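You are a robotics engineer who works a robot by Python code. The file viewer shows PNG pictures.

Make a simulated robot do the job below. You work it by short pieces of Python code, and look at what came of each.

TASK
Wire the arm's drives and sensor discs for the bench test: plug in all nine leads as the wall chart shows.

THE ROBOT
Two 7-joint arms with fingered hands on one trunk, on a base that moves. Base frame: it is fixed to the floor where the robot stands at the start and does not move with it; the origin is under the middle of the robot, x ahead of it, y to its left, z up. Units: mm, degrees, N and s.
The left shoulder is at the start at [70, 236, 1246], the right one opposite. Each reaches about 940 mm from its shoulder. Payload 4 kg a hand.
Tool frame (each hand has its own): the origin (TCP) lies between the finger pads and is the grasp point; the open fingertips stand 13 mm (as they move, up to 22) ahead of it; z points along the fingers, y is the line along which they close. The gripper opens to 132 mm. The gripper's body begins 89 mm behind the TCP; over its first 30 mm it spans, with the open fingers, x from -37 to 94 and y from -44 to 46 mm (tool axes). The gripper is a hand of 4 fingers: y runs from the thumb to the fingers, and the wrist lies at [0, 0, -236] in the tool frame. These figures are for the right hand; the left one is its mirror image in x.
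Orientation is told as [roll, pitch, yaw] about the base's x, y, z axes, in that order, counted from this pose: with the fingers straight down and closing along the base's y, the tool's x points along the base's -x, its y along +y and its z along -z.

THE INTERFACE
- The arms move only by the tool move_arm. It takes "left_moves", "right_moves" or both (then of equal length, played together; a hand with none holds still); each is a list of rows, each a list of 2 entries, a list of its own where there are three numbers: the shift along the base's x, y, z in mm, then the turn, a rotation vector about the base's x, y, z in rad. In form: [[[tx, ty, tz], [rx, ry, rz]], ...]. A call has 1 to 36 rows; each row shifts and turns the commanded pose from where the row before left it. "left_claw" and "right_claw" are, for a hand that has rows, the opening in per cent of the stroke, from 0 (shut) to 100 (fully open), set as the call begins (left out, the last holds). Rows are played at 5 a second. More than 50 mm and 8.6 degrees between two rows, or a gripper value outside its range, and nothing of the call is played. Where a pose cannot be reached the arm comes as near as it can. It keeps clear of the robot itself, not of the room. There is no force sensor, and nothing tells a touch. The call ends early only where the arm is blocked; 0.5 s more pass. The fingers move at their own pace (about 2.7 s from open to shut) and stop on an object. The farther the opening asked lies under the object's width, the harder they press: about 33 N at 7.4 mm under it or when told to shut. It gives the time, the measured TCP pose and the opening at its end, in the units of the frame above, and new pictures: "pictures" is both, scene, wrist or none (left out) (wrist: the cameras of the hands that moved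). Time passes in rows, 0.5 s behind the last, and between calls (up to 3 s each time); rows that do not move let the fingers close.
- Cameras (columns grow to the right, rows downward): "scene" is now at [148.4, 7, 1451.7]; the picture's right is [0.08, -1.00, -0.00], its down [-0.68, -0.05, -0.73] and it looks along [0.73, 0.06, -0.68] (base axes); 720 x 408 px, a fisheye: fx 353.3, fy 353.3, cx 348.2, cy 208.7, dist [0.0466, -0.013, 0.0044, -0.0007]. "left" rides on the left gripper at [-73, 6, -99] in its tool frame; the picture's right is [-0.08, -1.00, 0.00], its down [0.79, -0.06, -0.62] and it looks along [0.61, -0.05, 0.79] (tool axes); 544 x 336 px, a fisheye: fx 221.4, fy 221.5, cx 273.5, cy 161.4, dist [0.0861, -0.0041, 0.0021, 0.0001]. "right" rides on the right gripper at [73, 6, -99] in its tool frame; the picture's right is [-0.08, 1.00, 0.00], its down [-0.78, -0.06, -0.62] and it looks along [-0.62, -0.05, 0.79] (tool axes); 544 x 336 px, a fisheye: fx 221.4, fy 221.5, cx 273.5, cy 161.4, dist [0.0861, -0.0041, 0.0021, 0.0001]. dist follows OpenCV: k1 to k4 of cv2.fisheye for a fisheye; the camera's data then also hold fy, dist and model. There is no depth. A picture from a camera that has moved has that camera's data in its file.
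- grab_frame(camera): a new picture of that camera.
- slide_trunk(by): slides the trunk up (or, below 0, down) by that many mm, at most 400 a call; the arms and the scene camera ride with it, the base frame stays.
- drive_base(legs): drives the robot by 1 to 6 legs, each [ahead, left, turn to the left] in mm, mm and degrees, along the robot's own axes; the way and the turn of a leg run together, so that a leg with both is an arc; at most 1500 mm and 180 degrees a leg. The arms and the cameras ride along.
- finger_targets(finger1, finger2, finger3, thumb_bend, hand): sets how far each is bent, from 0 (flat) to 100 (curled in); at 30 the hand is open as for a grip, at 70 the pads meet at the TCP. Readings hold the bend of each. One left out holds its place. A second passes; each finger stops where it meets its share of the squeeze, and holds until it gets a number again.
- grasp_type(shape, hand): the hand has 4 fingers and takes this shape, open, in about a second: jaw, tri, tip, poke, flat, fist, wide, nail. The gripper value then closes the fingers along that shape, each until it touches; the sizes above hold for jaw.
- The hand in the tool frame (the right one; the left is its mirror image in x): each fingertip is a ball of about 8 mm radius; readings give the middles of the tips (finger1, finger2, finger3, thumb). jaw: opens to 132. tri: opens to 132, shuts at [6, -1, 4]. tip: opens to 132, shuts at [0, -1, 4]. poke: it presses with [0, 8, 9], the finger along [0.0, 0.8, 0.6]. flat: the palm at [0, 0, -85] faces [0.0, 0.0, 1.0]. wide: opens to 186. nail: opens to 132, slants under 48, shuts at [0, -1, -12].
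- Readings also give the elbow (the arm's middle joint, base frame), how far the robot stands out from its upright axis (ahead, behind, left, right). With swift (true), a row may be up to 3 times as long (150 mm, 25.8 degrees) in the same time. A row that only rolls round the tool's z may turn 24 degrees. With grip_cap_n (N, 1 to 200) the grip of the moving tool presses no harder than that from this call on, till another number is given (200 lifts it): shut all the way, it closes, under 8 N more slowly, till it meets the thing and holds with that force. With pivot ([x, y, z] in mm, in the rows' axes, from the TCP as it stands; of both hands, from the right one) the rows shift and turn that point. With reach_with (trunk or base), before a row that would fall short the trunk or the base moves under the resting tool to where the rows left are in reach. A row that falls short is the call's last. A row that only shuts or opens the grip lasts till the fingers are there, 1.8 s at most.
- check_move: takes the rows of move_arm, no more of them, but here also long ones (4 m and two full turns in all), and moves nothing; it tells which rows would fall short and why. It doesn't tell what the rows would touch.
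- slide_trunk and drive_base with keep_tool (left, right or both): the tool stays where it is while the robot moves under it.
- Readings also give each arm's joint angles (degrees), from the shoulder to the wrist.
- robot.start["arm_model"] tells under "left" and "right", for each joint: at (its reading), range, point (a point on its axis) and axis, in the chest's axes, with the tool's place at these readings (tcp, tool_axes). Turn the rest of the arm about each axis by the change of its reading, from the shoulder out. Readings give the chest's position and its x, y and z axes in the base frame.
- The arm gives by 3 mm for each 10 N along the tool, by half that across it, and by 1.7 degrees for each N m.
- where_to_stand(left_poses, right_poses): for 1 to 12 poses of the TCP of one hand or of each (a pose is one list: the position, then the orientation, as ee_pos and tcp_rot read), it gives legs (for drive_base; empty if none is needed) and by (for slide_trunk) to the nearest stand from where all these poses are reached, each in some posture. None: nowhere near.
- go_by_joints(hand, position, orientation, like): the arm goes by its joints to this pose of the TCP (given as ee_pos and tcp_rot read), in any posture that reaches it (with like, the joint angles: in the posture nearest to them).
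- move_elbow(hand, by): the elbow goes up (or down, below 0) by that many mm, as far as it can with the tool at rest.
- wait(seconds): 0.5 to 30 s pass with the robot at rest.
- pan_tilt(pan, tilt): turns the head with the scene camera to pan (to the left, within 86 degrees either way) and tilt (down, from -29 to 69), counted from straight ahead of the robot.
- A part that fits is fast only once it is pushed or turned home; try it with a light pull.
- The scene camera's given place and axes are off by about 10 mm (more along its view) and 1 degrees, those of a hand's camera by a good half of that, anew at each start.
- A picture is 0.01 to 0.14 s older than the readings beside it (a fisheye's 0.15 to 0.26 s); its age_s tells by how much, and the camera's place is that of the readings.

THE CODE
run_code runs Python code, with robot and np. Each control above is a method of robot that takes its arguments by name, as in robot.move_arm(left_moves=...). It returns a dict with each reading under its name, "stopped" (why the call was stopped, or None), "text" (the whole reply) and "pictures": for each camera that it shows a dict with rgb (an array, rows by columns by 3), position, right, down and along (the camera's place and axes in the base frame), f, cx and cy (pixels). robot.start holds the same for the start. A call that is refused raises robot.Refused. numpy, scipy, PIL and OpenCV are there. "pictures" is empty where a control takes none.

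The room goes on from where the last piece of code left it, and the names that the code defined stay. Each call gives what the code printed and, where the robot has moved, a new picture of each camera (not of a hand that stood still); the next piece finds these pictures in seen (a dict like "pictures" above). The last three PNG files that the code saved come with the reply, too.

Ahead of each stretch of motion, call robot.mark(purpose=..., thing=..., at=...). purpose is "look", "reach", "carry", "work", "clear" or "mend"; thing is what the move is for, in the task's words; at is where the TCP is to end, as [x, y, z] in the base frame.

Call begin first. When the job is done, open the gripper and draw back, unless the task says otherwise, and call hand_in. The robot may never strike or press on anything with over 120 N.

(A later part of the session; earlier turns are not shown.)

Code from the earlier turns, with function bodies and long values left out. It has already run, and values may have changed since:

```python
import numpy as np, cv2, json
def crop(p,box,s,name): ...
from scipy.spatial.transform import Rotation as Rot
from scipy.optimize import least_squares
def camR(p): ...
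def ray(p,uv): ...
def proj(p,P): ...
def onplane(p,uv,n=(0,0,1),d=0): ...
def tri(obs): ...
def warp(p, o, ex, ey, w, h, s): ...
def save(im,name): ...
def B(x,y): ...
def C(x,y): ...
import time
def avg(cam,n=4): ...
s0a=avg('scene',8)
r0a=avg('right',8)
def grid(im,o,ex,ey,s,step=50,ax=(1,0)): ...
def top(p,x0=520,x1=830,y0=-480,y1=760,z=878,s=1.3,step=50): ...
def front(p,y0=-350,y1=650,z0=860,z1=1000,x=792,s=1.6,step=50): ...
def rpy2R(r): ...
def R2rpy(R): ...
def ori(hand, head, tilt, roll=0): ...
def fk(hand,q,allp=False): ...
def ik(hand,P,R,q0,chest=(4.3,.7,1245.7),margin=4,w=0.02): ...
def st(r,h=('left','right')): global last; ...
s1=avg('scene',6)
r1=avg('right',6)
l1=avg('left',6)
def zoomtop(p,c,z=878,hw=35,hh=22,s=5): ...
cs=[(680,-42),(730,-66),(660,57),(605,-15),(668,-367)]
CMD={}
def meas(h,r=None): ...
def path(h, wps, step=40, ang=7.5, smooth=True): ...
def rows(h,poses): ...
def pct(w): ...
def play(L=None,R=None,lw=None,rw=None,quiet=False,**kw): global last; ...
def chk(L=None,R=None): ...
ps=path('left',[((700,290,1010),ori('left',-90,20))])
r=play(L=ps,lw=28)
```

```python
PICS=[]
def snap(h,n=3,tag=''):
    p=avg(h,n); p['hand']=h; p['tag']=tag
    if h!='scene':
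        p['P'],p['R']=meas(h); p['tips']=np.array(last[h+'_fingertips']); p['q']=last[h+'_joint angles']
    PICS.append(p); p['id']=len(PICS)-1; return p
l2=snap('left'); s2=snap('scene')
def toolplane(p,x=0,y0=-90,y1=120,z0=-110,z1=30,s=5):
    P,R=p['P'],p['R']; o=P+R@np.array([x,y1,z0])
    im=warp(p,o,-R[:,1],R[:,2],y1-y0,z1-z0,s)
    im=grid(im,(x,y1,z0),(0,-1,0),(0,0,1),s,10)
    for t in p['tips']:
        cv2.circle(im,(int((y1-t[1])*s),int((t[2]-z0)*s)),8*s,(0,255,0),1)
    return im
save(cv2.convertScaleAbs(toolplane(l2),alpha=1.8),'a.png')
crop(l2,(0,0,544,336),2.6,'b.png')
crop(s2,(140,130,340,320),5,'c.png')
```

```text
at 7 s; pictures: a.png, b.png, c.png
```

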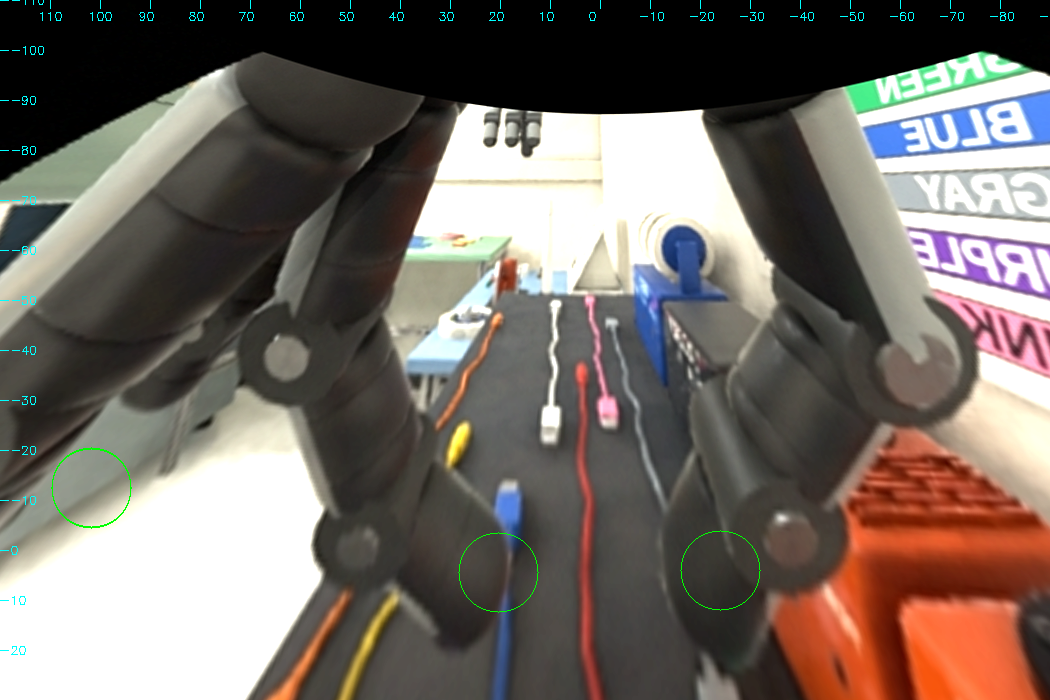

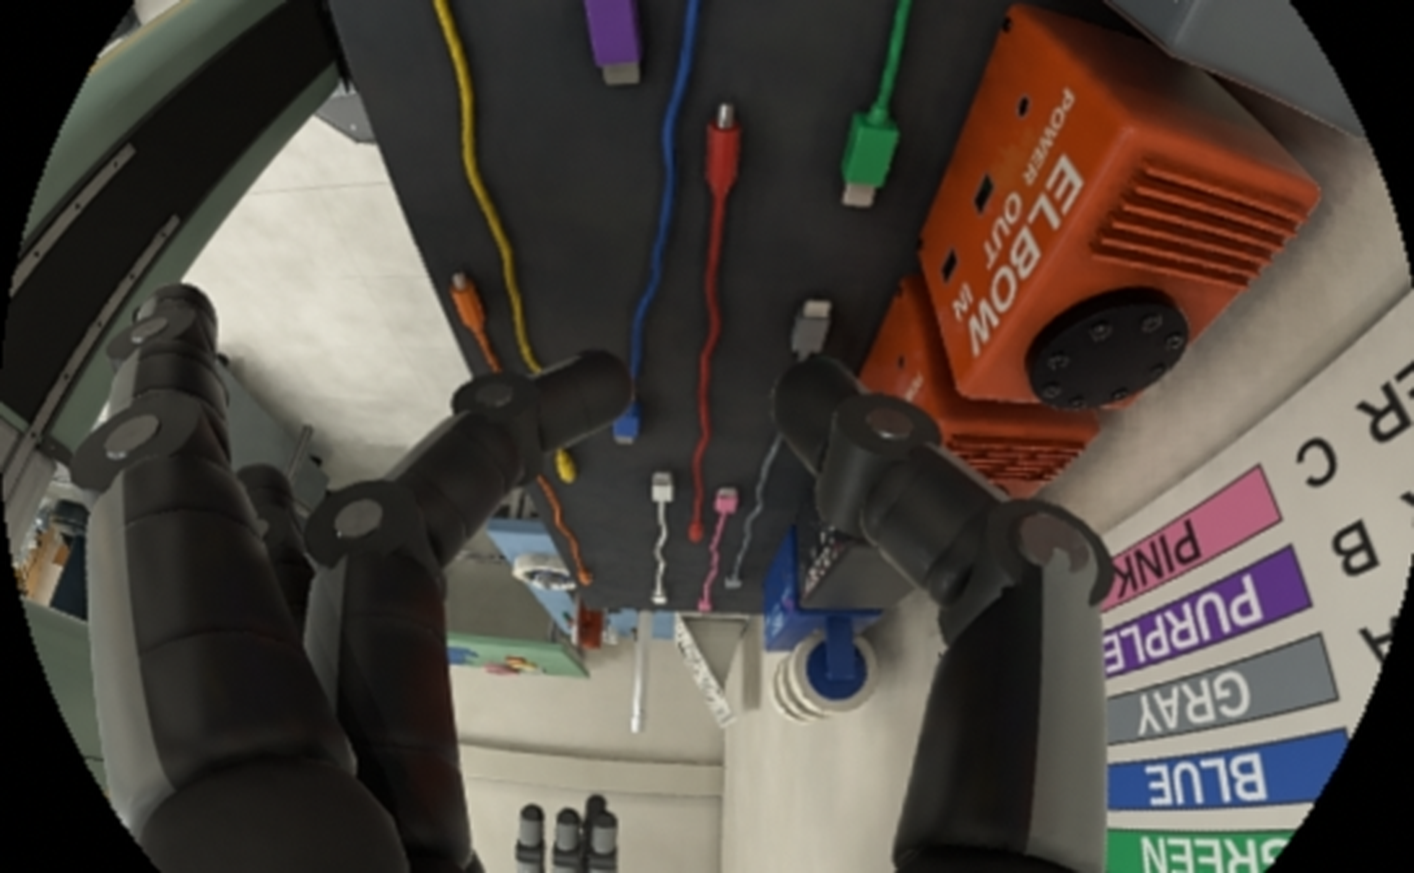

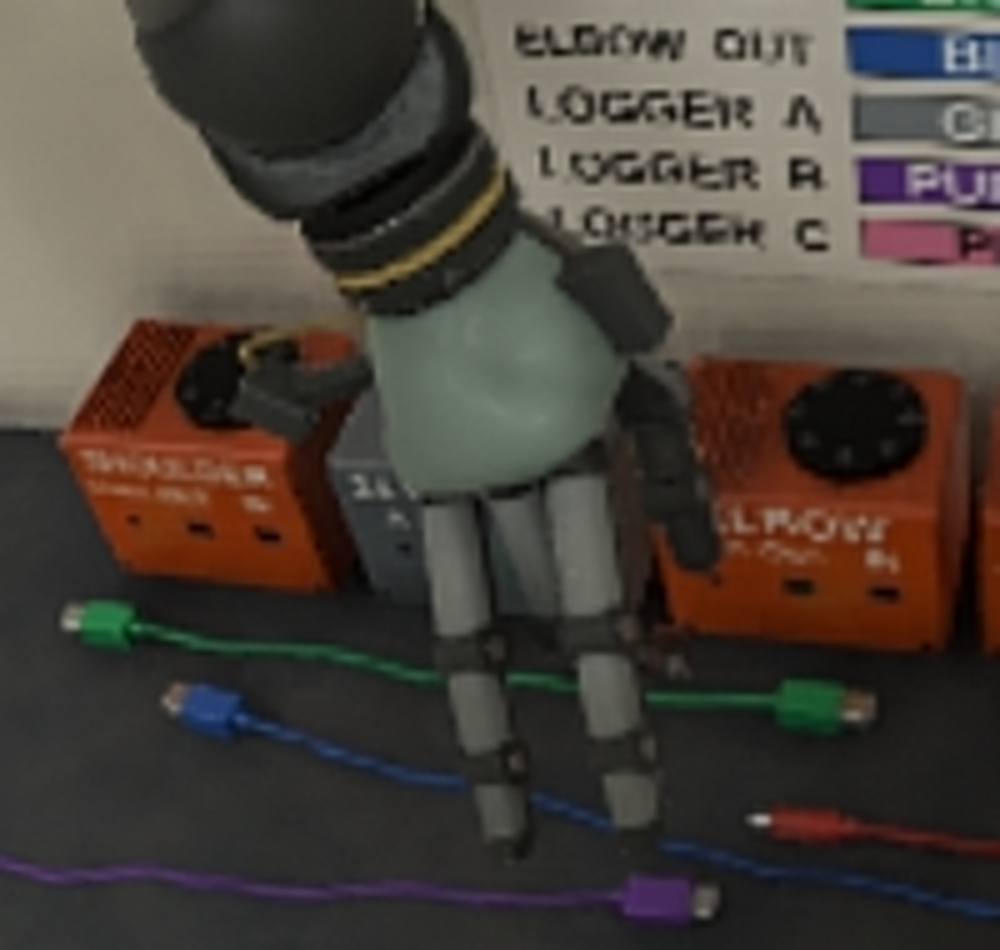

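```python
robot.mark(purpose='reach',thing='green lead',at=[700,290,1010])
r=robot.finger_targets(finger1=100,finger3=100,hand='left'); st(r,('left',)); print(r['left_fingertips'],r['left_bend'],r['left_shape'])
l3=snap('left'); s3=snap('scene')
crop(l3,(0,0,544,336),2.2,'b.png')
crop(s3,(170,130,330,320),4,'c.png')
```

```text
t 8.4 stopped None base [202.5, 127.5, 0.2] chest [204.9, 130.2, 1244.4]
left [698.8, 291.5, 1009.9] [0.1, 20.1, 90.0] w 56.4 q [115.6, 49.2, -112.9, 113.0, -61.7, 22.6, -22.5]
[[-22.2, 43.1, 12.5], [-0.1, 20.4, 4.4], [22.4, 42.8, 11.6], [-0.3, -23.5, 3.1]] [47.0, 62.0, 47.0, 61.0] fingers
at 8 s; pictures: scene, left, b.png, c.png
```

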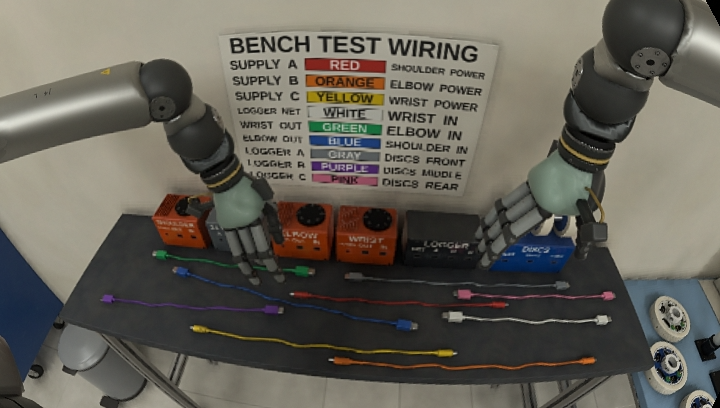

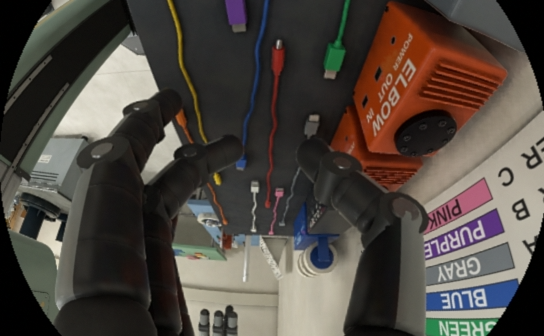

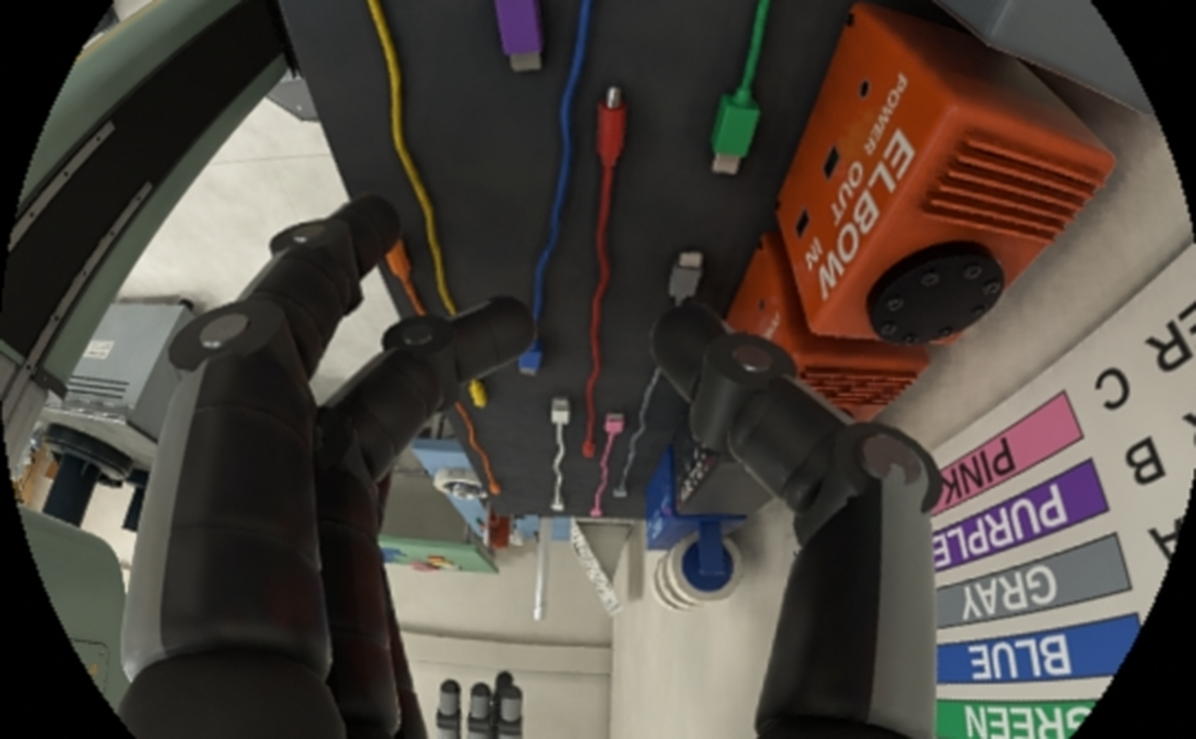

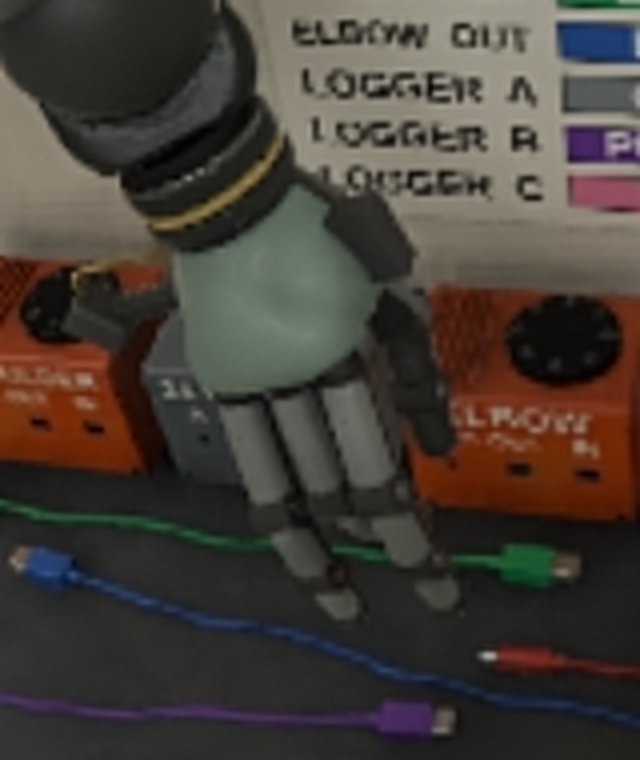

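```python
r=robot.wait(seconds=1.2); st(r,('left',)); print(r['left_fingertips'],r['left_bend'],r['left_shape'])
l3=snap('left'); s3=snap('scene')
crop(l3,(0,0,544,336),2.2,'b.png')
crop(s3,(170,130,330,320),4,'c.png')
```

```text
t 9.6 stopped None base [202.5, 127.5, 0.2] chest [205.0, 130.2, 1244.4]
left [698.8, 291.5, 1009.9] [0.1, 20.1, 90.0] w 11.5 q [115.6, 49.2, -112.9, 113.0, -61.7, 22.6, -22.5]
[[-23.3, -14.8, -7.1], [-0.1, 20.4, 4.4], [23.3, -14.5, -6.8], [-0.3, -23.5, 3.1]] [82.0, 62.0, 82.0, 61.0] fingers
at 10 s; pictures: scene, left, b.png, c.png
```

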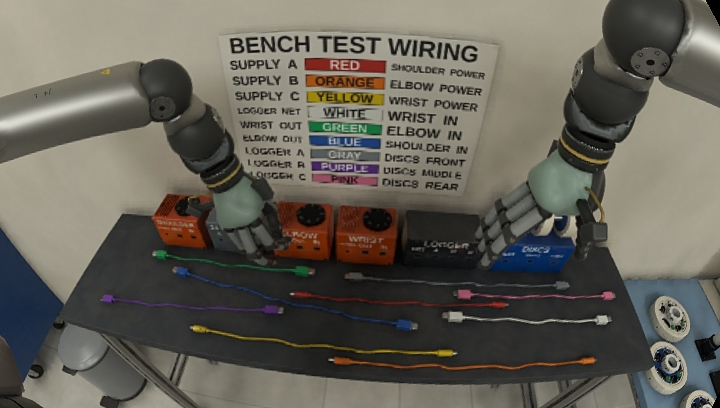

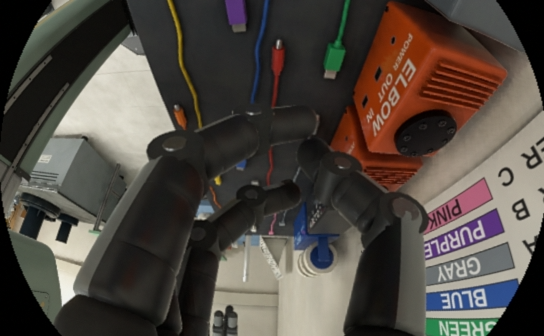

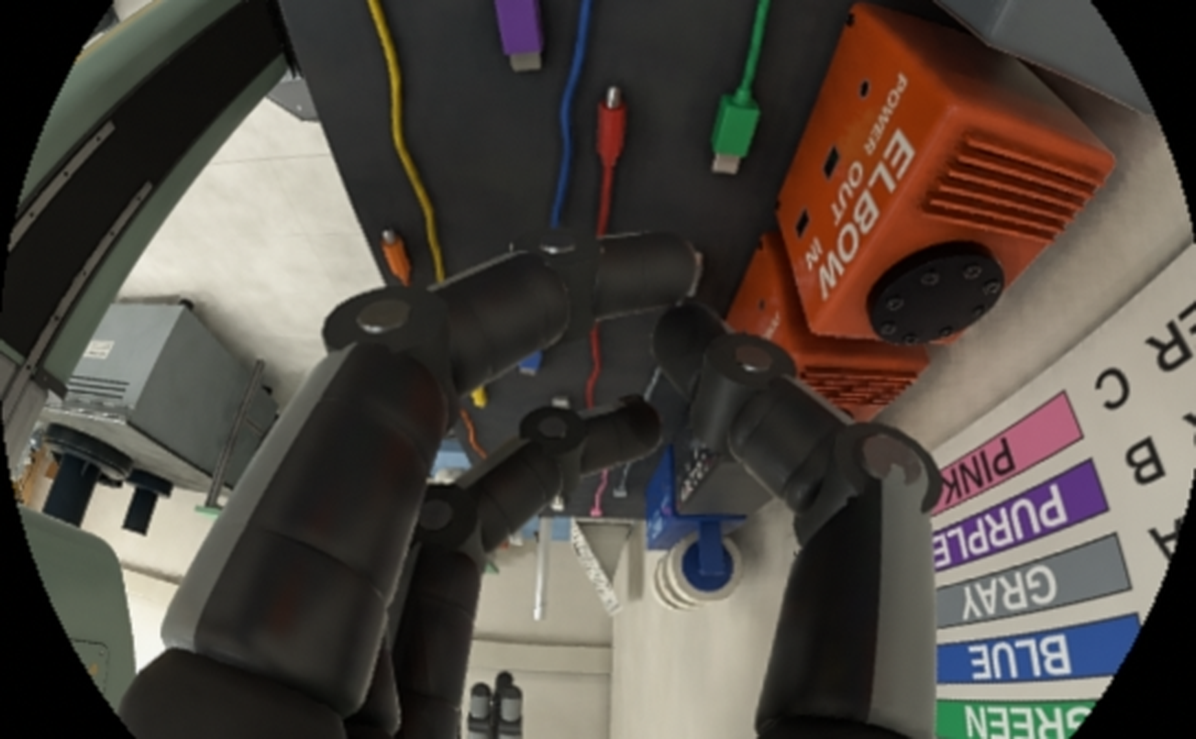

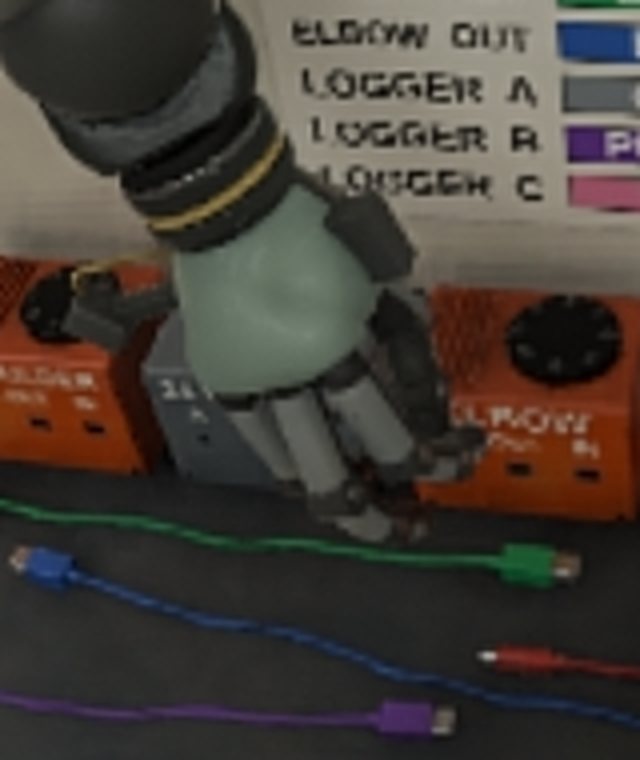

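```python
TH=32
ps=path('left',[((725,290,950),ori('left',-45,TH))],step=12,ang=4.5); chk(L=ps); print(len(ps))
robot.mark(purpose='reach',thing='green lead, right plug',at=[765,268,880])
r=play(L=ps+[ps[-1]]*3,lw=34); print(r['left_fingertips'],r['left_bend'],r['left_shape'])
l4=snap('left'); s4=snap('scene')
crop(l4,(0,0,544,336),2.6,'b.png')
```

```text
every row is in reach
left fingertips at the last pose, as now bent (base frame): [[718.0, 317.0, 944.0], [712.0, 273.0, 945.0], [746.0, 290.0, 968.0], [743.0, 306.0, 947.0]]
11
t 12.5 stopped None base [202.5, 127.5, 0.2] chest [204.8, 130.3, 1244.5]
left [723.7, 291.2, 949.6] [0.3, 32.2, 135.0] w 35.0 q [103.1, 59.3, -112.0, 125.1, -46.6, -10.7, 16.2]
 err left [-1.3  1.2 -0.4] [-0.3  0.  -0.2] None
[[-22.4, 102.4, -11.7], [-0.3, 25.6, 4.4], [23.4, 100.9, -11.3], [-0.3, -27.0, 3.6]] [0.0, 60.0, 2.0, 60.0] tip
at 13 s; pictures: scene, left, b.png
```

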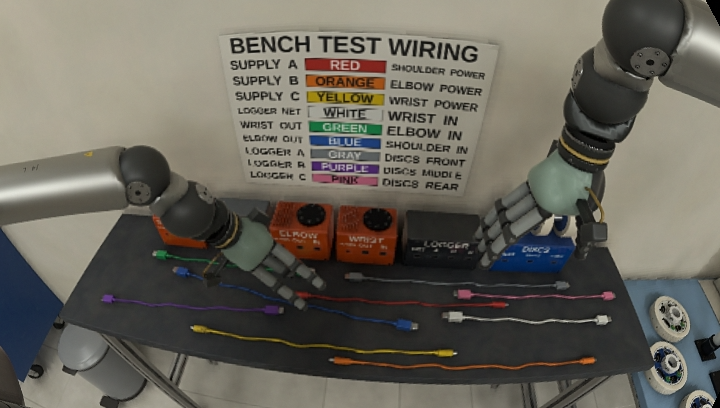

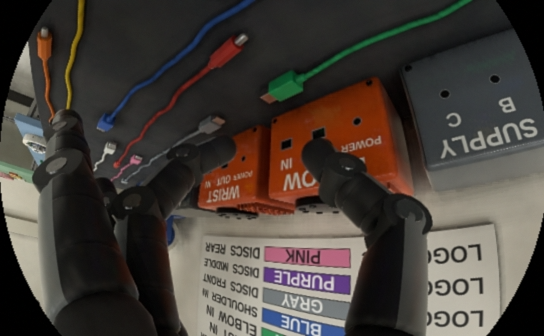

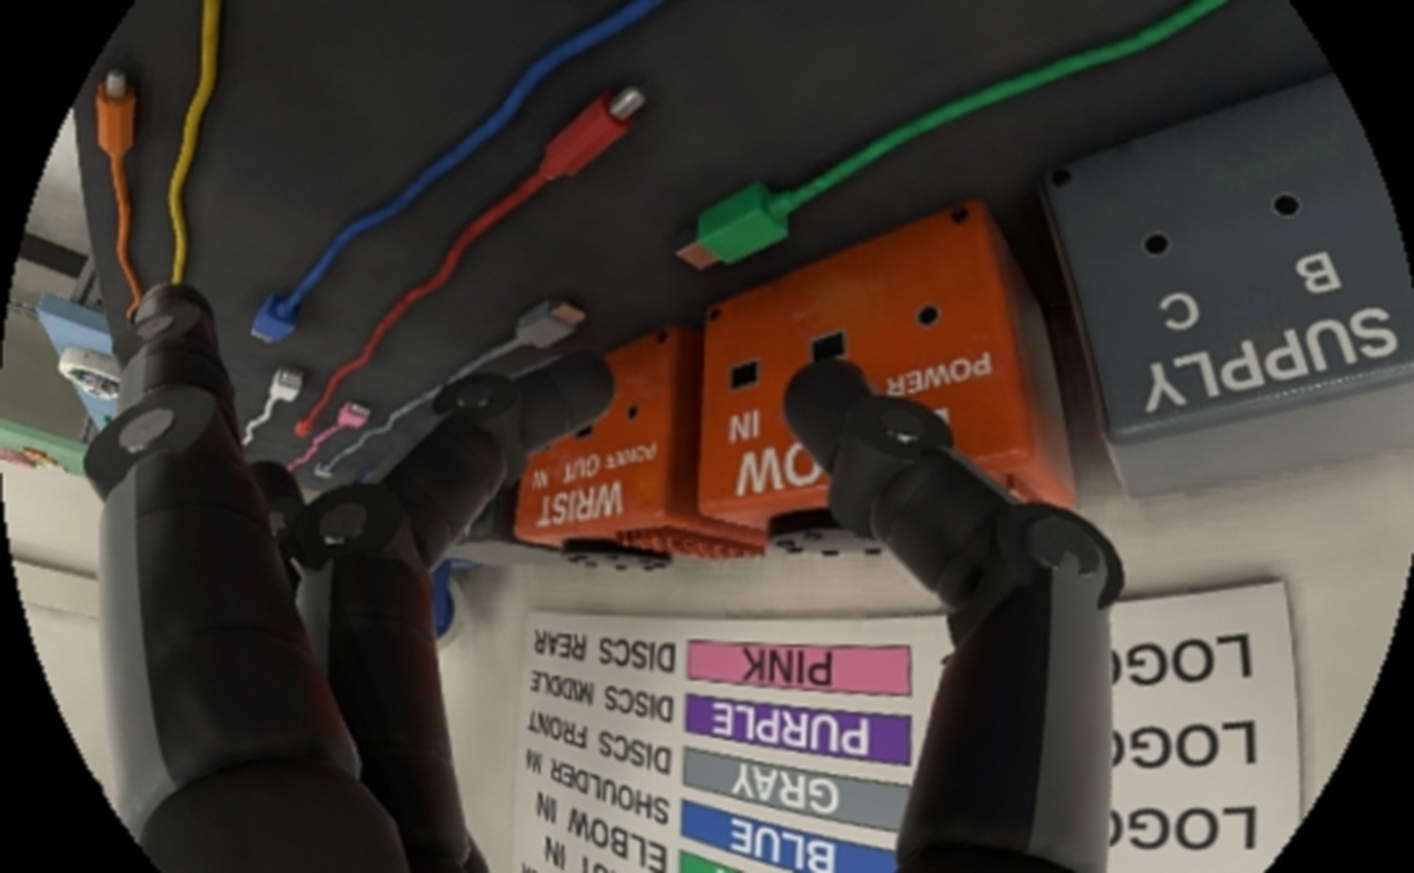

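```python
for p,h in((s0a,'scene'),(r0a,'right'),(s1,'scene'),(r1,'right')):
    p['hand']=h; PICS.append(p); p['id']=len(PICS)-1
for p in PICS: p['gray']=cv2.cvtColor(p['rgb'],cv2.COLOR_RGB2GRAY).astype(np.float32)
MOUNT={h:np.zeros(6) for h in('scene','left','right')}; PN={}
def cal(p,m=None,pn=None):
    m=MOUNT[p['hand']] if m is None else m
    pn=PN.get(p['id'],np.zeros(6)) if pn is None else pn
    t=m+pn; R=camR(p); q=dict(p); R2=R@Rot.from_rotvec(np.radians(t[3:])).as_matrix()
    q['position']=p['position']+R@t[:3]; q['right'],q['down'],q['along']=R2.T; return q
BOX={'sh':(478,588),'su':(342,458),'el':(213,325),'wr':(83,197),'lo':(-88,62),'di':(-290,-118)}
PL={k:np.array([800.,0,0]) for k in BOX}; PL['wall']=np.array([905.,0,0])
def plane(k,v=None):
    v=PL[k] if v is None else v
    yc,zc=(np.mean(BOX[k]),920) if k in BOX else (150,1100)
    n=np.array([1,np.radians(v[1]),np.radians(v[2])]); n/=np.linalg.norm(n)
    return n,n@np.array([v[0],yc,zc])
def onface(k,y,z):
    n,d=plane(k); return np.array([(d-n[1]*y-n[2]*z)/n[0],y,z])
def gpatch(p,k,y,z,hw,hh,s,res):
    # rectified grey patch, blurred to res mm
    u,v=np.meshgrid(np.arange(-hw*s,hw*s+1)/s,np.arange(-hh*s,hh*s+1)/s)
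    P=np.moveaxis(onface(k,y-u,z-v),0,-1); m=proj(p,P).astype(np.float32)
    ok=(m[...,0].min()>2 and m[...,1].min()>2 and m[...,0].max()<p['gray'].shape[1]-3 and m[...,1].max()<p['gray'].shape[0]-3)
    return cv2.remap(p['gray'],m[...,0],m[...,1],cv2.INTER_CUBIC),ok
def mmpp(p,k,y,z):
    a=proj(p,[onface(k,y,z),onface(k,y+1,z),onface(k,y,z+1)]); return 1/np.linalg.norm(a[1]-a[0]),1/np.linalg.norm(a[2]-a[0])
def matchpair(pa,pb,k,y,z,hw,hh,sr,thr=.86):
    a,b=cal(pa),cal(pb); ra,rb=np.array(mmpp(a,k,y,z)),np.array(mmpp(b,k,y,z)); rm=np.maximum(ra,rb)
    if rm.max()>hh/2.5: return
    s=2 if k!='wall' else 1
    A,oa=gpatch(a,k,y,z,hw,hh,s,0); Bm,ob=gpatch(b,k,y,z,hw+sr,hh+sr,s,0)
    if not(oa and ob) or A.std()<9: return
    def bl(I,r):
        sg=np.sqrt(np.maximum((.75*rm)**2-(.6*r)**2,.01))*s; return cv2.GaussianBlur(I,(0,0),sigmaX=sg[0],sigmaY=sg[1])
    c=cv2.matchTemplate(bl(Bm,rb),bl(A,ra),cv2.TM_CCOEFF_NORMED); j,i=np.unravel_index(c.argmax(),c.shape)
    if c[j,i]<thr or not(0<i<c.shape[1]-1 and 0<j<c.shape[0]-1): return
    cx=c[j,i-1]-2*c[j,i]+c[j,i+1]; cy=c[j-1,i]-2*c[j,i]+c[j+1,i]
    if min(-cx*(rm[0]*s)**2,-cy*(rm[1]*s)**2)<0.03: return
    di=.5*(c[j,i-1]-c[j,i+1])/cx; dj=.5*(c[j-1,i]-c[j+1,i])/cy
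    return proj(a,onface(k,y,z)),proj(b,onface(k,y-((i+di)/s-sr),z-((j+dj)/s-sr)))
def matches(pairs,sr=14,srw=25):
    M=[]
    for pa,pb in pairs:
        for k in PL:
            if k=='wall': sites=[(y,z,36,22,srw) for y in np.arange(-20,400,55) for z in np.arange(1010,1330,48)]
            else: sites=[(y,z,17,13,sr) for y in np.linspace(BOX[k][0]+22,BOX[k][1]-22,4) for z in (922,944)]
            o=[m for m in (matchpair(pa,pb,k,*s) for s in sites) if m is not None]
            if o: M.append((pa['id'],pb['id'],k,np.array([x[0] for x in o]),np.array([x[1] for x in o])))
    return M
def BA(M,extra=None,fs=.4):
    ids=sorted({m[0] for m in M}|{m[1] for m in M}); ks=list(PL); hs=list(MOUNT)
    x0=np.r_[np.concatenate([MOUNT[h] for h in hs]),np.concatenate([PL[k] for k in ks]),np.concatenate([PN.get(i,np.zeros(6)) for i in ids])]
    def un(x): return dict(zip(hs,x[:18].reshape(3,6))),dict(zip(ks,x[18:18+3*len(ks)].reshape(-1,3))),dict(zip(ids,x[18+3*len(ks):].reshape(-1,6)))
    def res(x,raw=False):
        mo,pl,pn=un(x); cs={i:cal(PICS[i],mo[PICS[i]['hand']],pn[i]) for i in ids}; o=[]
        for a,b,k,ua,ub in M:
            X=np.atleast_2d(onplane(cs[a],ua,*plane(k,pl[k]))); o.append(proj(cs[b],X)-ub)
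        if raw: return o
        e=np.concatenate(o).ravel()/fs; e=np.sign(e)*np.sqrt(2*np.log1p(e**2/2))
        pr=[mo[h]/np.array([6,6,8,.7,.7,.7])*(1 if h=='scene' else 1.7) for h in hs]+[pn[i]/np.array([.35,.35,.35,.06,.06,.06]) for i in ids]
        xm=np.mean([pl[k][0] for k in BOX]); pr+=[np.array([(pl[k][0]-xm)/3,pl[k][1]/.7,pl[k][2]/.02]) for k in BOX]+[np.array([pl['wall'][1]/2,pl['wall'][2]/.02])]
        if extra: pr.append(extra(mo))
        return np.r_[e,np.concatenate(pr)]
    s=least_squares(res,x0,x_scale='jac',max_nfev=25); mo,pl,pn=un(s.x); MOUNT.update(mo); PL.update(pl); PN.update(pn)
    sd=np.sqrt(np.diag(np.linalg.inv(s.jac.T@s.jac))); e=np.concatenate(res(s.x,True))
    print('n',len(e),'median px',np.median(np.linalg.norm(e,axis=1)).round(2))
    for i,h in enumerate(hs): print(h,np.round(MOUNT[h],2).tolist(),'sd',np.round(sd[6*i:6*i+6],2).tolist())
    print({k:np.round(v,2).tolist() for k,v in PL.items()})
use=[s0a,r0a,s1,r1,l2,l4,s4]
import itertools
pairs=[(a,b) for a,b in itertools.combinations(use,2) if not(a is s1 and b is s4)]
t=time.time(); M=matches(pairs); print([(m[0],m[1],m[2],len(m[3])) for m in M]); BA(M,fs=1.5); print(time.time()-t)
```

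```text
[(8, 9, 'su', 1), (8, 9, 'el', 5), (8, 9, 'lo', 3), (8, 9, 'di', 5), (8, 9, 'wall', 4), (8, 10, 'sh', 7), (8, 10, 'su', 1), (8, 10, 'el', 4), (8, 10, 'wr', 4), (8, 10, 'lo', 6), (8, 10, 'di', 3), (8, 10, 'wall', 25), (8, 11, 'sh', 1), (8, 11, 'su', 1), (8, 11, 'el', 4), (8, 11, 'lo', 6), (8, 11, 'di', 3), (8, 11, 'wall', 3), (8, 0, 'lo', 2), (8, 0, 'wall', 1), (8, 6, 'wr', 2), (8, 6, 'wall', 7), (8, 7, 'el', 2), (8, 7, 'wr', 5), (8, 7, 'lo', 7), (8, 7, 'di', 4), (8, 7, 'wall', 26), (9, 10, 'el', 6), (9, 10, 'lo', 3), (9, 10, 'di', 3), (9, 10, 'wall', 7), (9, 11, 'su', 8), (9, 11, 'el', 8), (9, 11, 'wr', 2), (9, 11, 'lo', 3), (9, 11, 'di', 6), (9, 11, 'wall', 10), (9, 0, 'el', 8), (9, 0, 'wall', 1), (9, 6, 'su', 4), (9, 6, 'el', 2), (9, 6, 'wall', 1), (9, 7, 'el', 6), (9, 7, 'lo', 3), (9, 7, 'di', 3), (9, 7, 'wall', 14), (10, 11, 'su', 4), (10, 11, 'el', 6), (10, 11, 'lo', 4), (10, 11, 'di', 4), (10, 11, 'wall', 6), (10, 0, 'lo', 1), (10, 0, 'wall', 1), (10, 6, 'wr', 4), (10, 6, 'wall', 6), (11, 0, 'el', 6), (11, 0, 'lo', 1), (11, 6, 'el', 2), (11, 6, 'wall', 2), (11, 7, 'el', 5), (11, 7, 'lo', 6), (11, 7, 'di', 5), (11, 7, 'wall', 14), (0, 6, 'el', 2), (0, 6, 'wall', 2), (6, 7, 'wr', 5), (6, 7, 'wall', 7)]
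n 333 median px 0.23
scene [0.29, 9.14, -11.92, -0.02, -0.35, -1.0] sd [3.01, 3.02, 3.07, 0.21, 0.22, 0.19]
left [2.38, 1.69, 7.9, 0.73, -0.19, 0.2] sd [1.72, 2.49, 1.65, 0.26, 0.25, 0.23]
right [2.09, -6.61, -7.45, -0.06, -0.41, -0.09] sd [2.04, 2.0, 2.86, 0.2, 0.18, 0.16]
{'sh': [797.72, 0.0, -0.0], 'su': [799.01, 0.18, -0.0], 'el': [798.11, -0.02, -0.0], 'wr': [797.82, -0.01, -0.0], 'lo': [798.58, -0.04, -0.0], 'di': [798.39, -0.04, -0.0], 'wall': [892.95, 0.29, 0.0]}
83.75972533226013
at 13 s; pictures: none, as the robot has not moved
```

```python
t=time.time(); M=matches(pairs,sr=6,srw=10); BA(M,fs=.35); print(time.time()-t)
def view(p,c,fov,n=700,up=(0,0,1),gain=1.0,gam=1.0):
    # pinhole view from the camera toward c ; fov = width in mm at c ; returns image and projector
    c=np.array(c,float); d=c-p['position']; D=np.linalg.norm(d); d/=D
    rt=np.cross(d,up); rt/=np.linalg.norm(rt); dn=np.cross(d,rt)
    W,H=(n,n) if np.isscalar(n) else n; s=W/fov
    u,v=np.meshgrid((np.arange(W)-W/2)/s,(np.arange(H)-H/2)/s)
    m=proj(p,c+u[...,None]*rt+v[...,None]*dn).astype(np.float32)
    im=cv2.remap(p['rgb'],m[...,0],m[...,1],cv2.INTER_LANCZOS4)
    im=np.clip(255*(im/255.*gain)**gam,0,255).astype(np.uint8)
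    def to(X):
        X=np.atleast_2d(X)-p['position']; k=D/(X@d); return np.stack([W/2+s*k*(X@rt),H/2+s*k*(X@dn)],1)
    def back(x,y): return proj(p,c+(x-W/2)/s*rt+(y-H/2)/s*dn)
    return im,to,back
def poly(im,to,X,col=(0,255,255),closed=True):
    cv2.polylines(im,[np.round(to(np.array(X))*16).astype(np.int32)],closed,col,1,cv2.LINE_AA,4)
def ball(im,to,p,c,r=8,col=(0,255,0)):
    d=c-p['position']; d/=np.linalg.norm(d); a=np.cross(d,[0,0,1.]); a/=np.linalg.norm(a); b=np.cross(d,a)
    poly(im,to,[c+r*(np.cos(t)*a+np.sin(t)*b) for t in np.linspace(0,6.28,40)],col)
ims=[]
for p in (l2,l4):
    q=cal(p); im,to,bk=view(q,p['P'],100,(1000,450),up=-p['R'][:,2],gam=.6)
    for i in(1,3): ball(im,to,q,p['P']+p['R']@p['tips'][i])
    ims.append(im)
save(np.vstack(ims),'a.png')
```

```text
n 368 median px 0.17
scene [0.48, 11.01, -12.42, 0.08, -0.37, -0.73] sd [1.75, 1.95, 2.53, 0.1, 0.13, 0.13]
left [2.44, 1.57, 8.67, 0.76, -0.19, 0.65] sd [1.09, 2.33, 1.36, 0.14, 0.13, 0.12]
right [2.75, -6.76, -8.86, 0.17, -0.45, 0.16] sd [1.42, 1.5, 2.6, 0.09, 0.13, 0.13]
{'sh': [797.67, 0.04, -0.0], 'su': [797.94, 1.31, -0.0], 'el': [797.75, 0.07, -0.0], 'wr': [797.38, -0.01, -0.0], 'lo': [797.56, 0.13, -0.0], 'di': [796.92, -0.33, -0.0], 'wall': [892.22, -0.06, 0.01]}
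164.8262050151825
at 13 s; pictures: a.png
```

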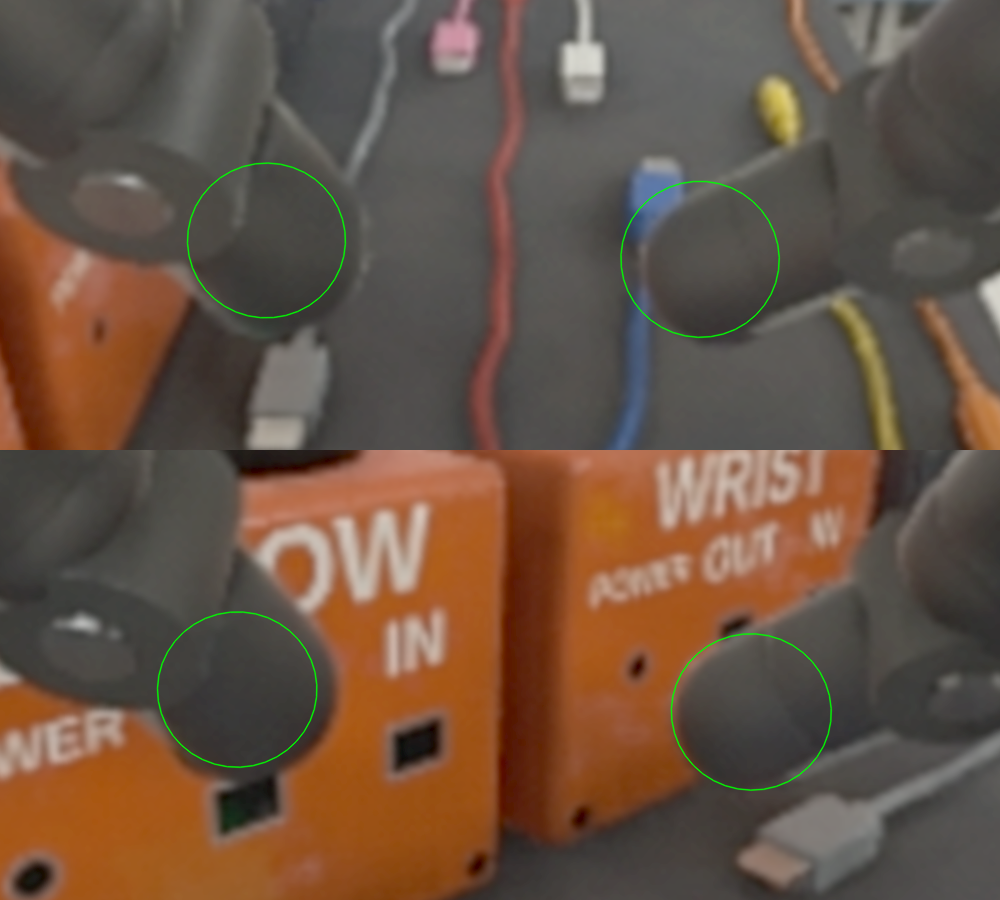

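```python
V={}
ims=[]
for i,(p,c) in enumerate([(l2,(762,265,880)),(l4,(762,265,880))]):
    q=cal(p); im,to,bk=view(q,c,70,700,gam=.7,up=(0,0,1) if p is l4 else (1,0,0)); V[i]=(q,to,bk); ims.append(im)
save(np.hstack(ims),'a.png')
def frontv(p,y0,y1,z0=865,z1=935,x=797.6,s=6,step=10,gam=.7):
    im=front(cal(p),y0,y1,z0,z1,x,s,step); return im
save(np.vstack([frontv(l4,205,435),frontv(l2,205,435)]),'b.png')
```

```text
at 13 s; pictures: a.png, b.png
```

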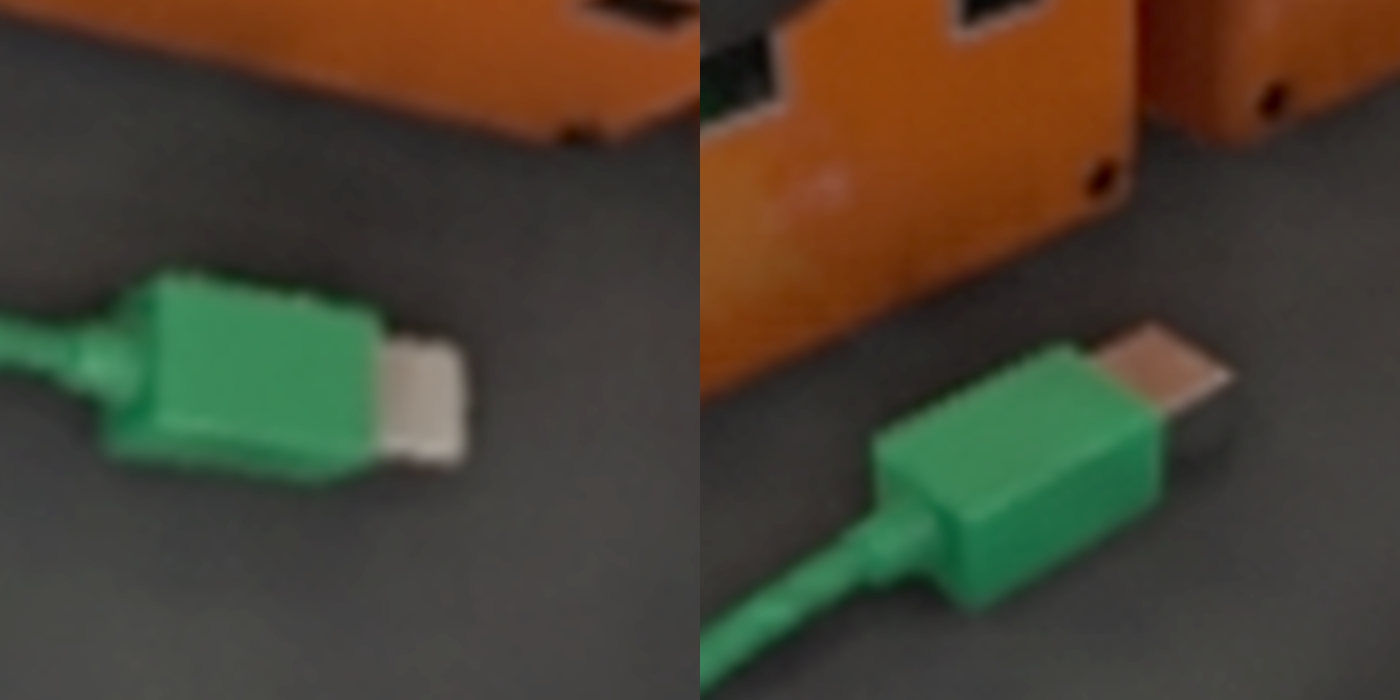

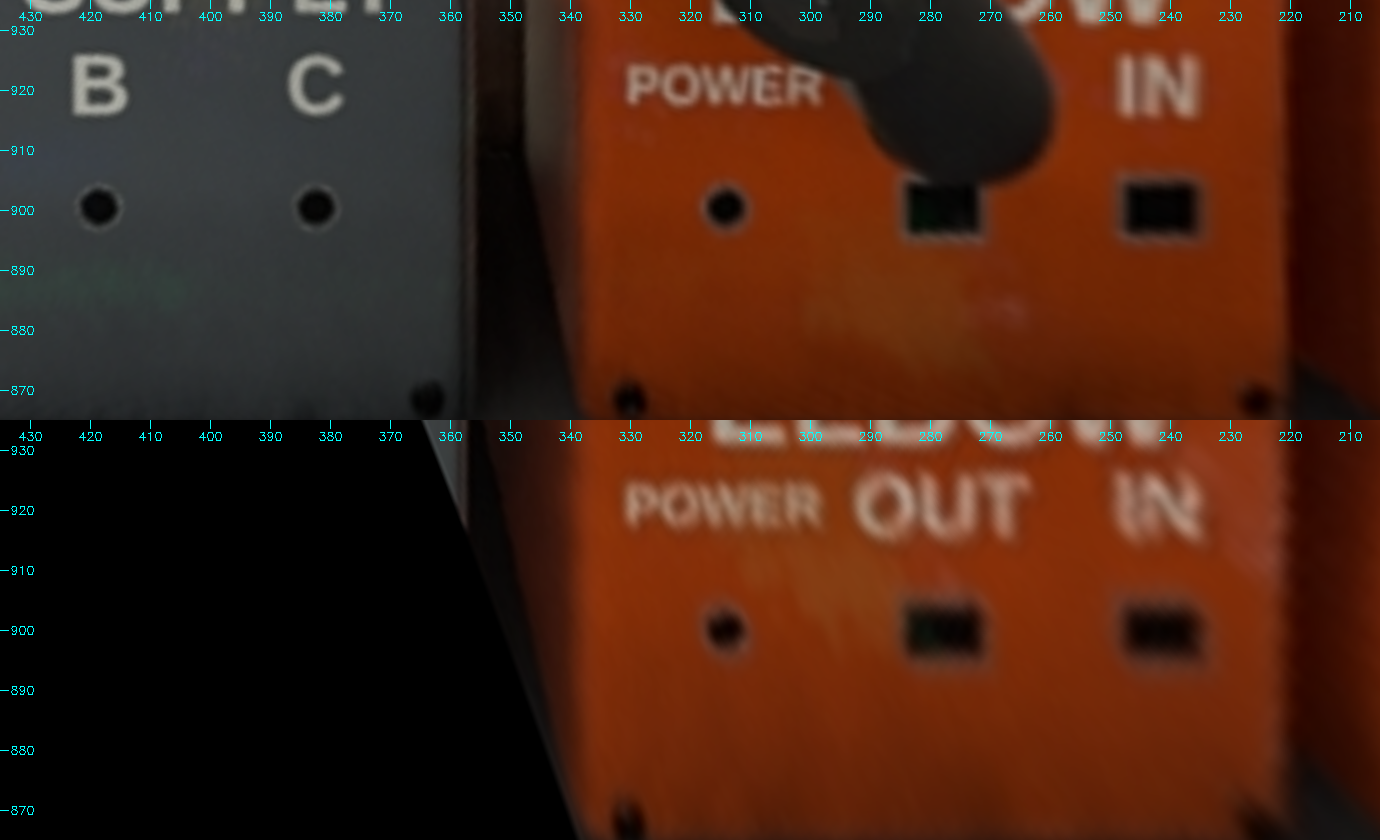

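```python
def t2(a,b): return tri([(V[0][0],V[0][2](*a)),(V[1][0],V[1][2](b[0]-700,b[1]))])
for n,a,b in [('top rear far',(163,272),(875,440)),('top front far',(381,310),(1068,343)),('top front near',(374,450),(1163,418)),('top rear near',(157,418),(972,520)),('bot rear near',(104,456),(975,612)),('bot front near',(325,485),(1160,497)),('tip top far',(465,347),(1155,323)),('tip top near',(463,465),(1233,377))]:
    print(n,*t2(a,b))
save(np.vstack([top(cal(s1),z=867),top(cal(r1),z=867),top(cal(s4),z=867)]),'a.png')
save(np.vstack([front(cal(p),x=797.5,z0=850,z1=970,y0=-330,y1=630) for p in (s1,r1,s0a,r0a)]),'b.png')
```

```text
top rear far [769.  282.3 873.1] [array([-0.1,  0.3]), array([ 0.3, -0.2])]
top front far [769.6 256.1 872.3] [array([-0.1,  0.2]), array([ 0.2, -0.1])]
top front near [754.6 256.2 871.1] [array([-0.1,  0.2]), array([ 0.2, -0.1])]
top rear near [754.2 282.  872.1] [array([-0.2,  0.4]), array([ 0.4, -0.3])]
bot rear near [752.4 283.1 862.3] [array([-0. ,  0.1]), array([ 0.1, -0.1])]
bot front near [752.5 257.8 863. ] [array([ 0.1, -0.2]), array([-0.3,  0.2])]
tip top far [767.8 244.5 870.7] [array([ 0. , -0.1]), array([-0.1,  0. ])]
tip top near [754.4 245.8 871.5] [array([ 0.1, -0.2]), array([-0.2,  0.1])]
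at 13 s; pictures: a.png, b.png
```

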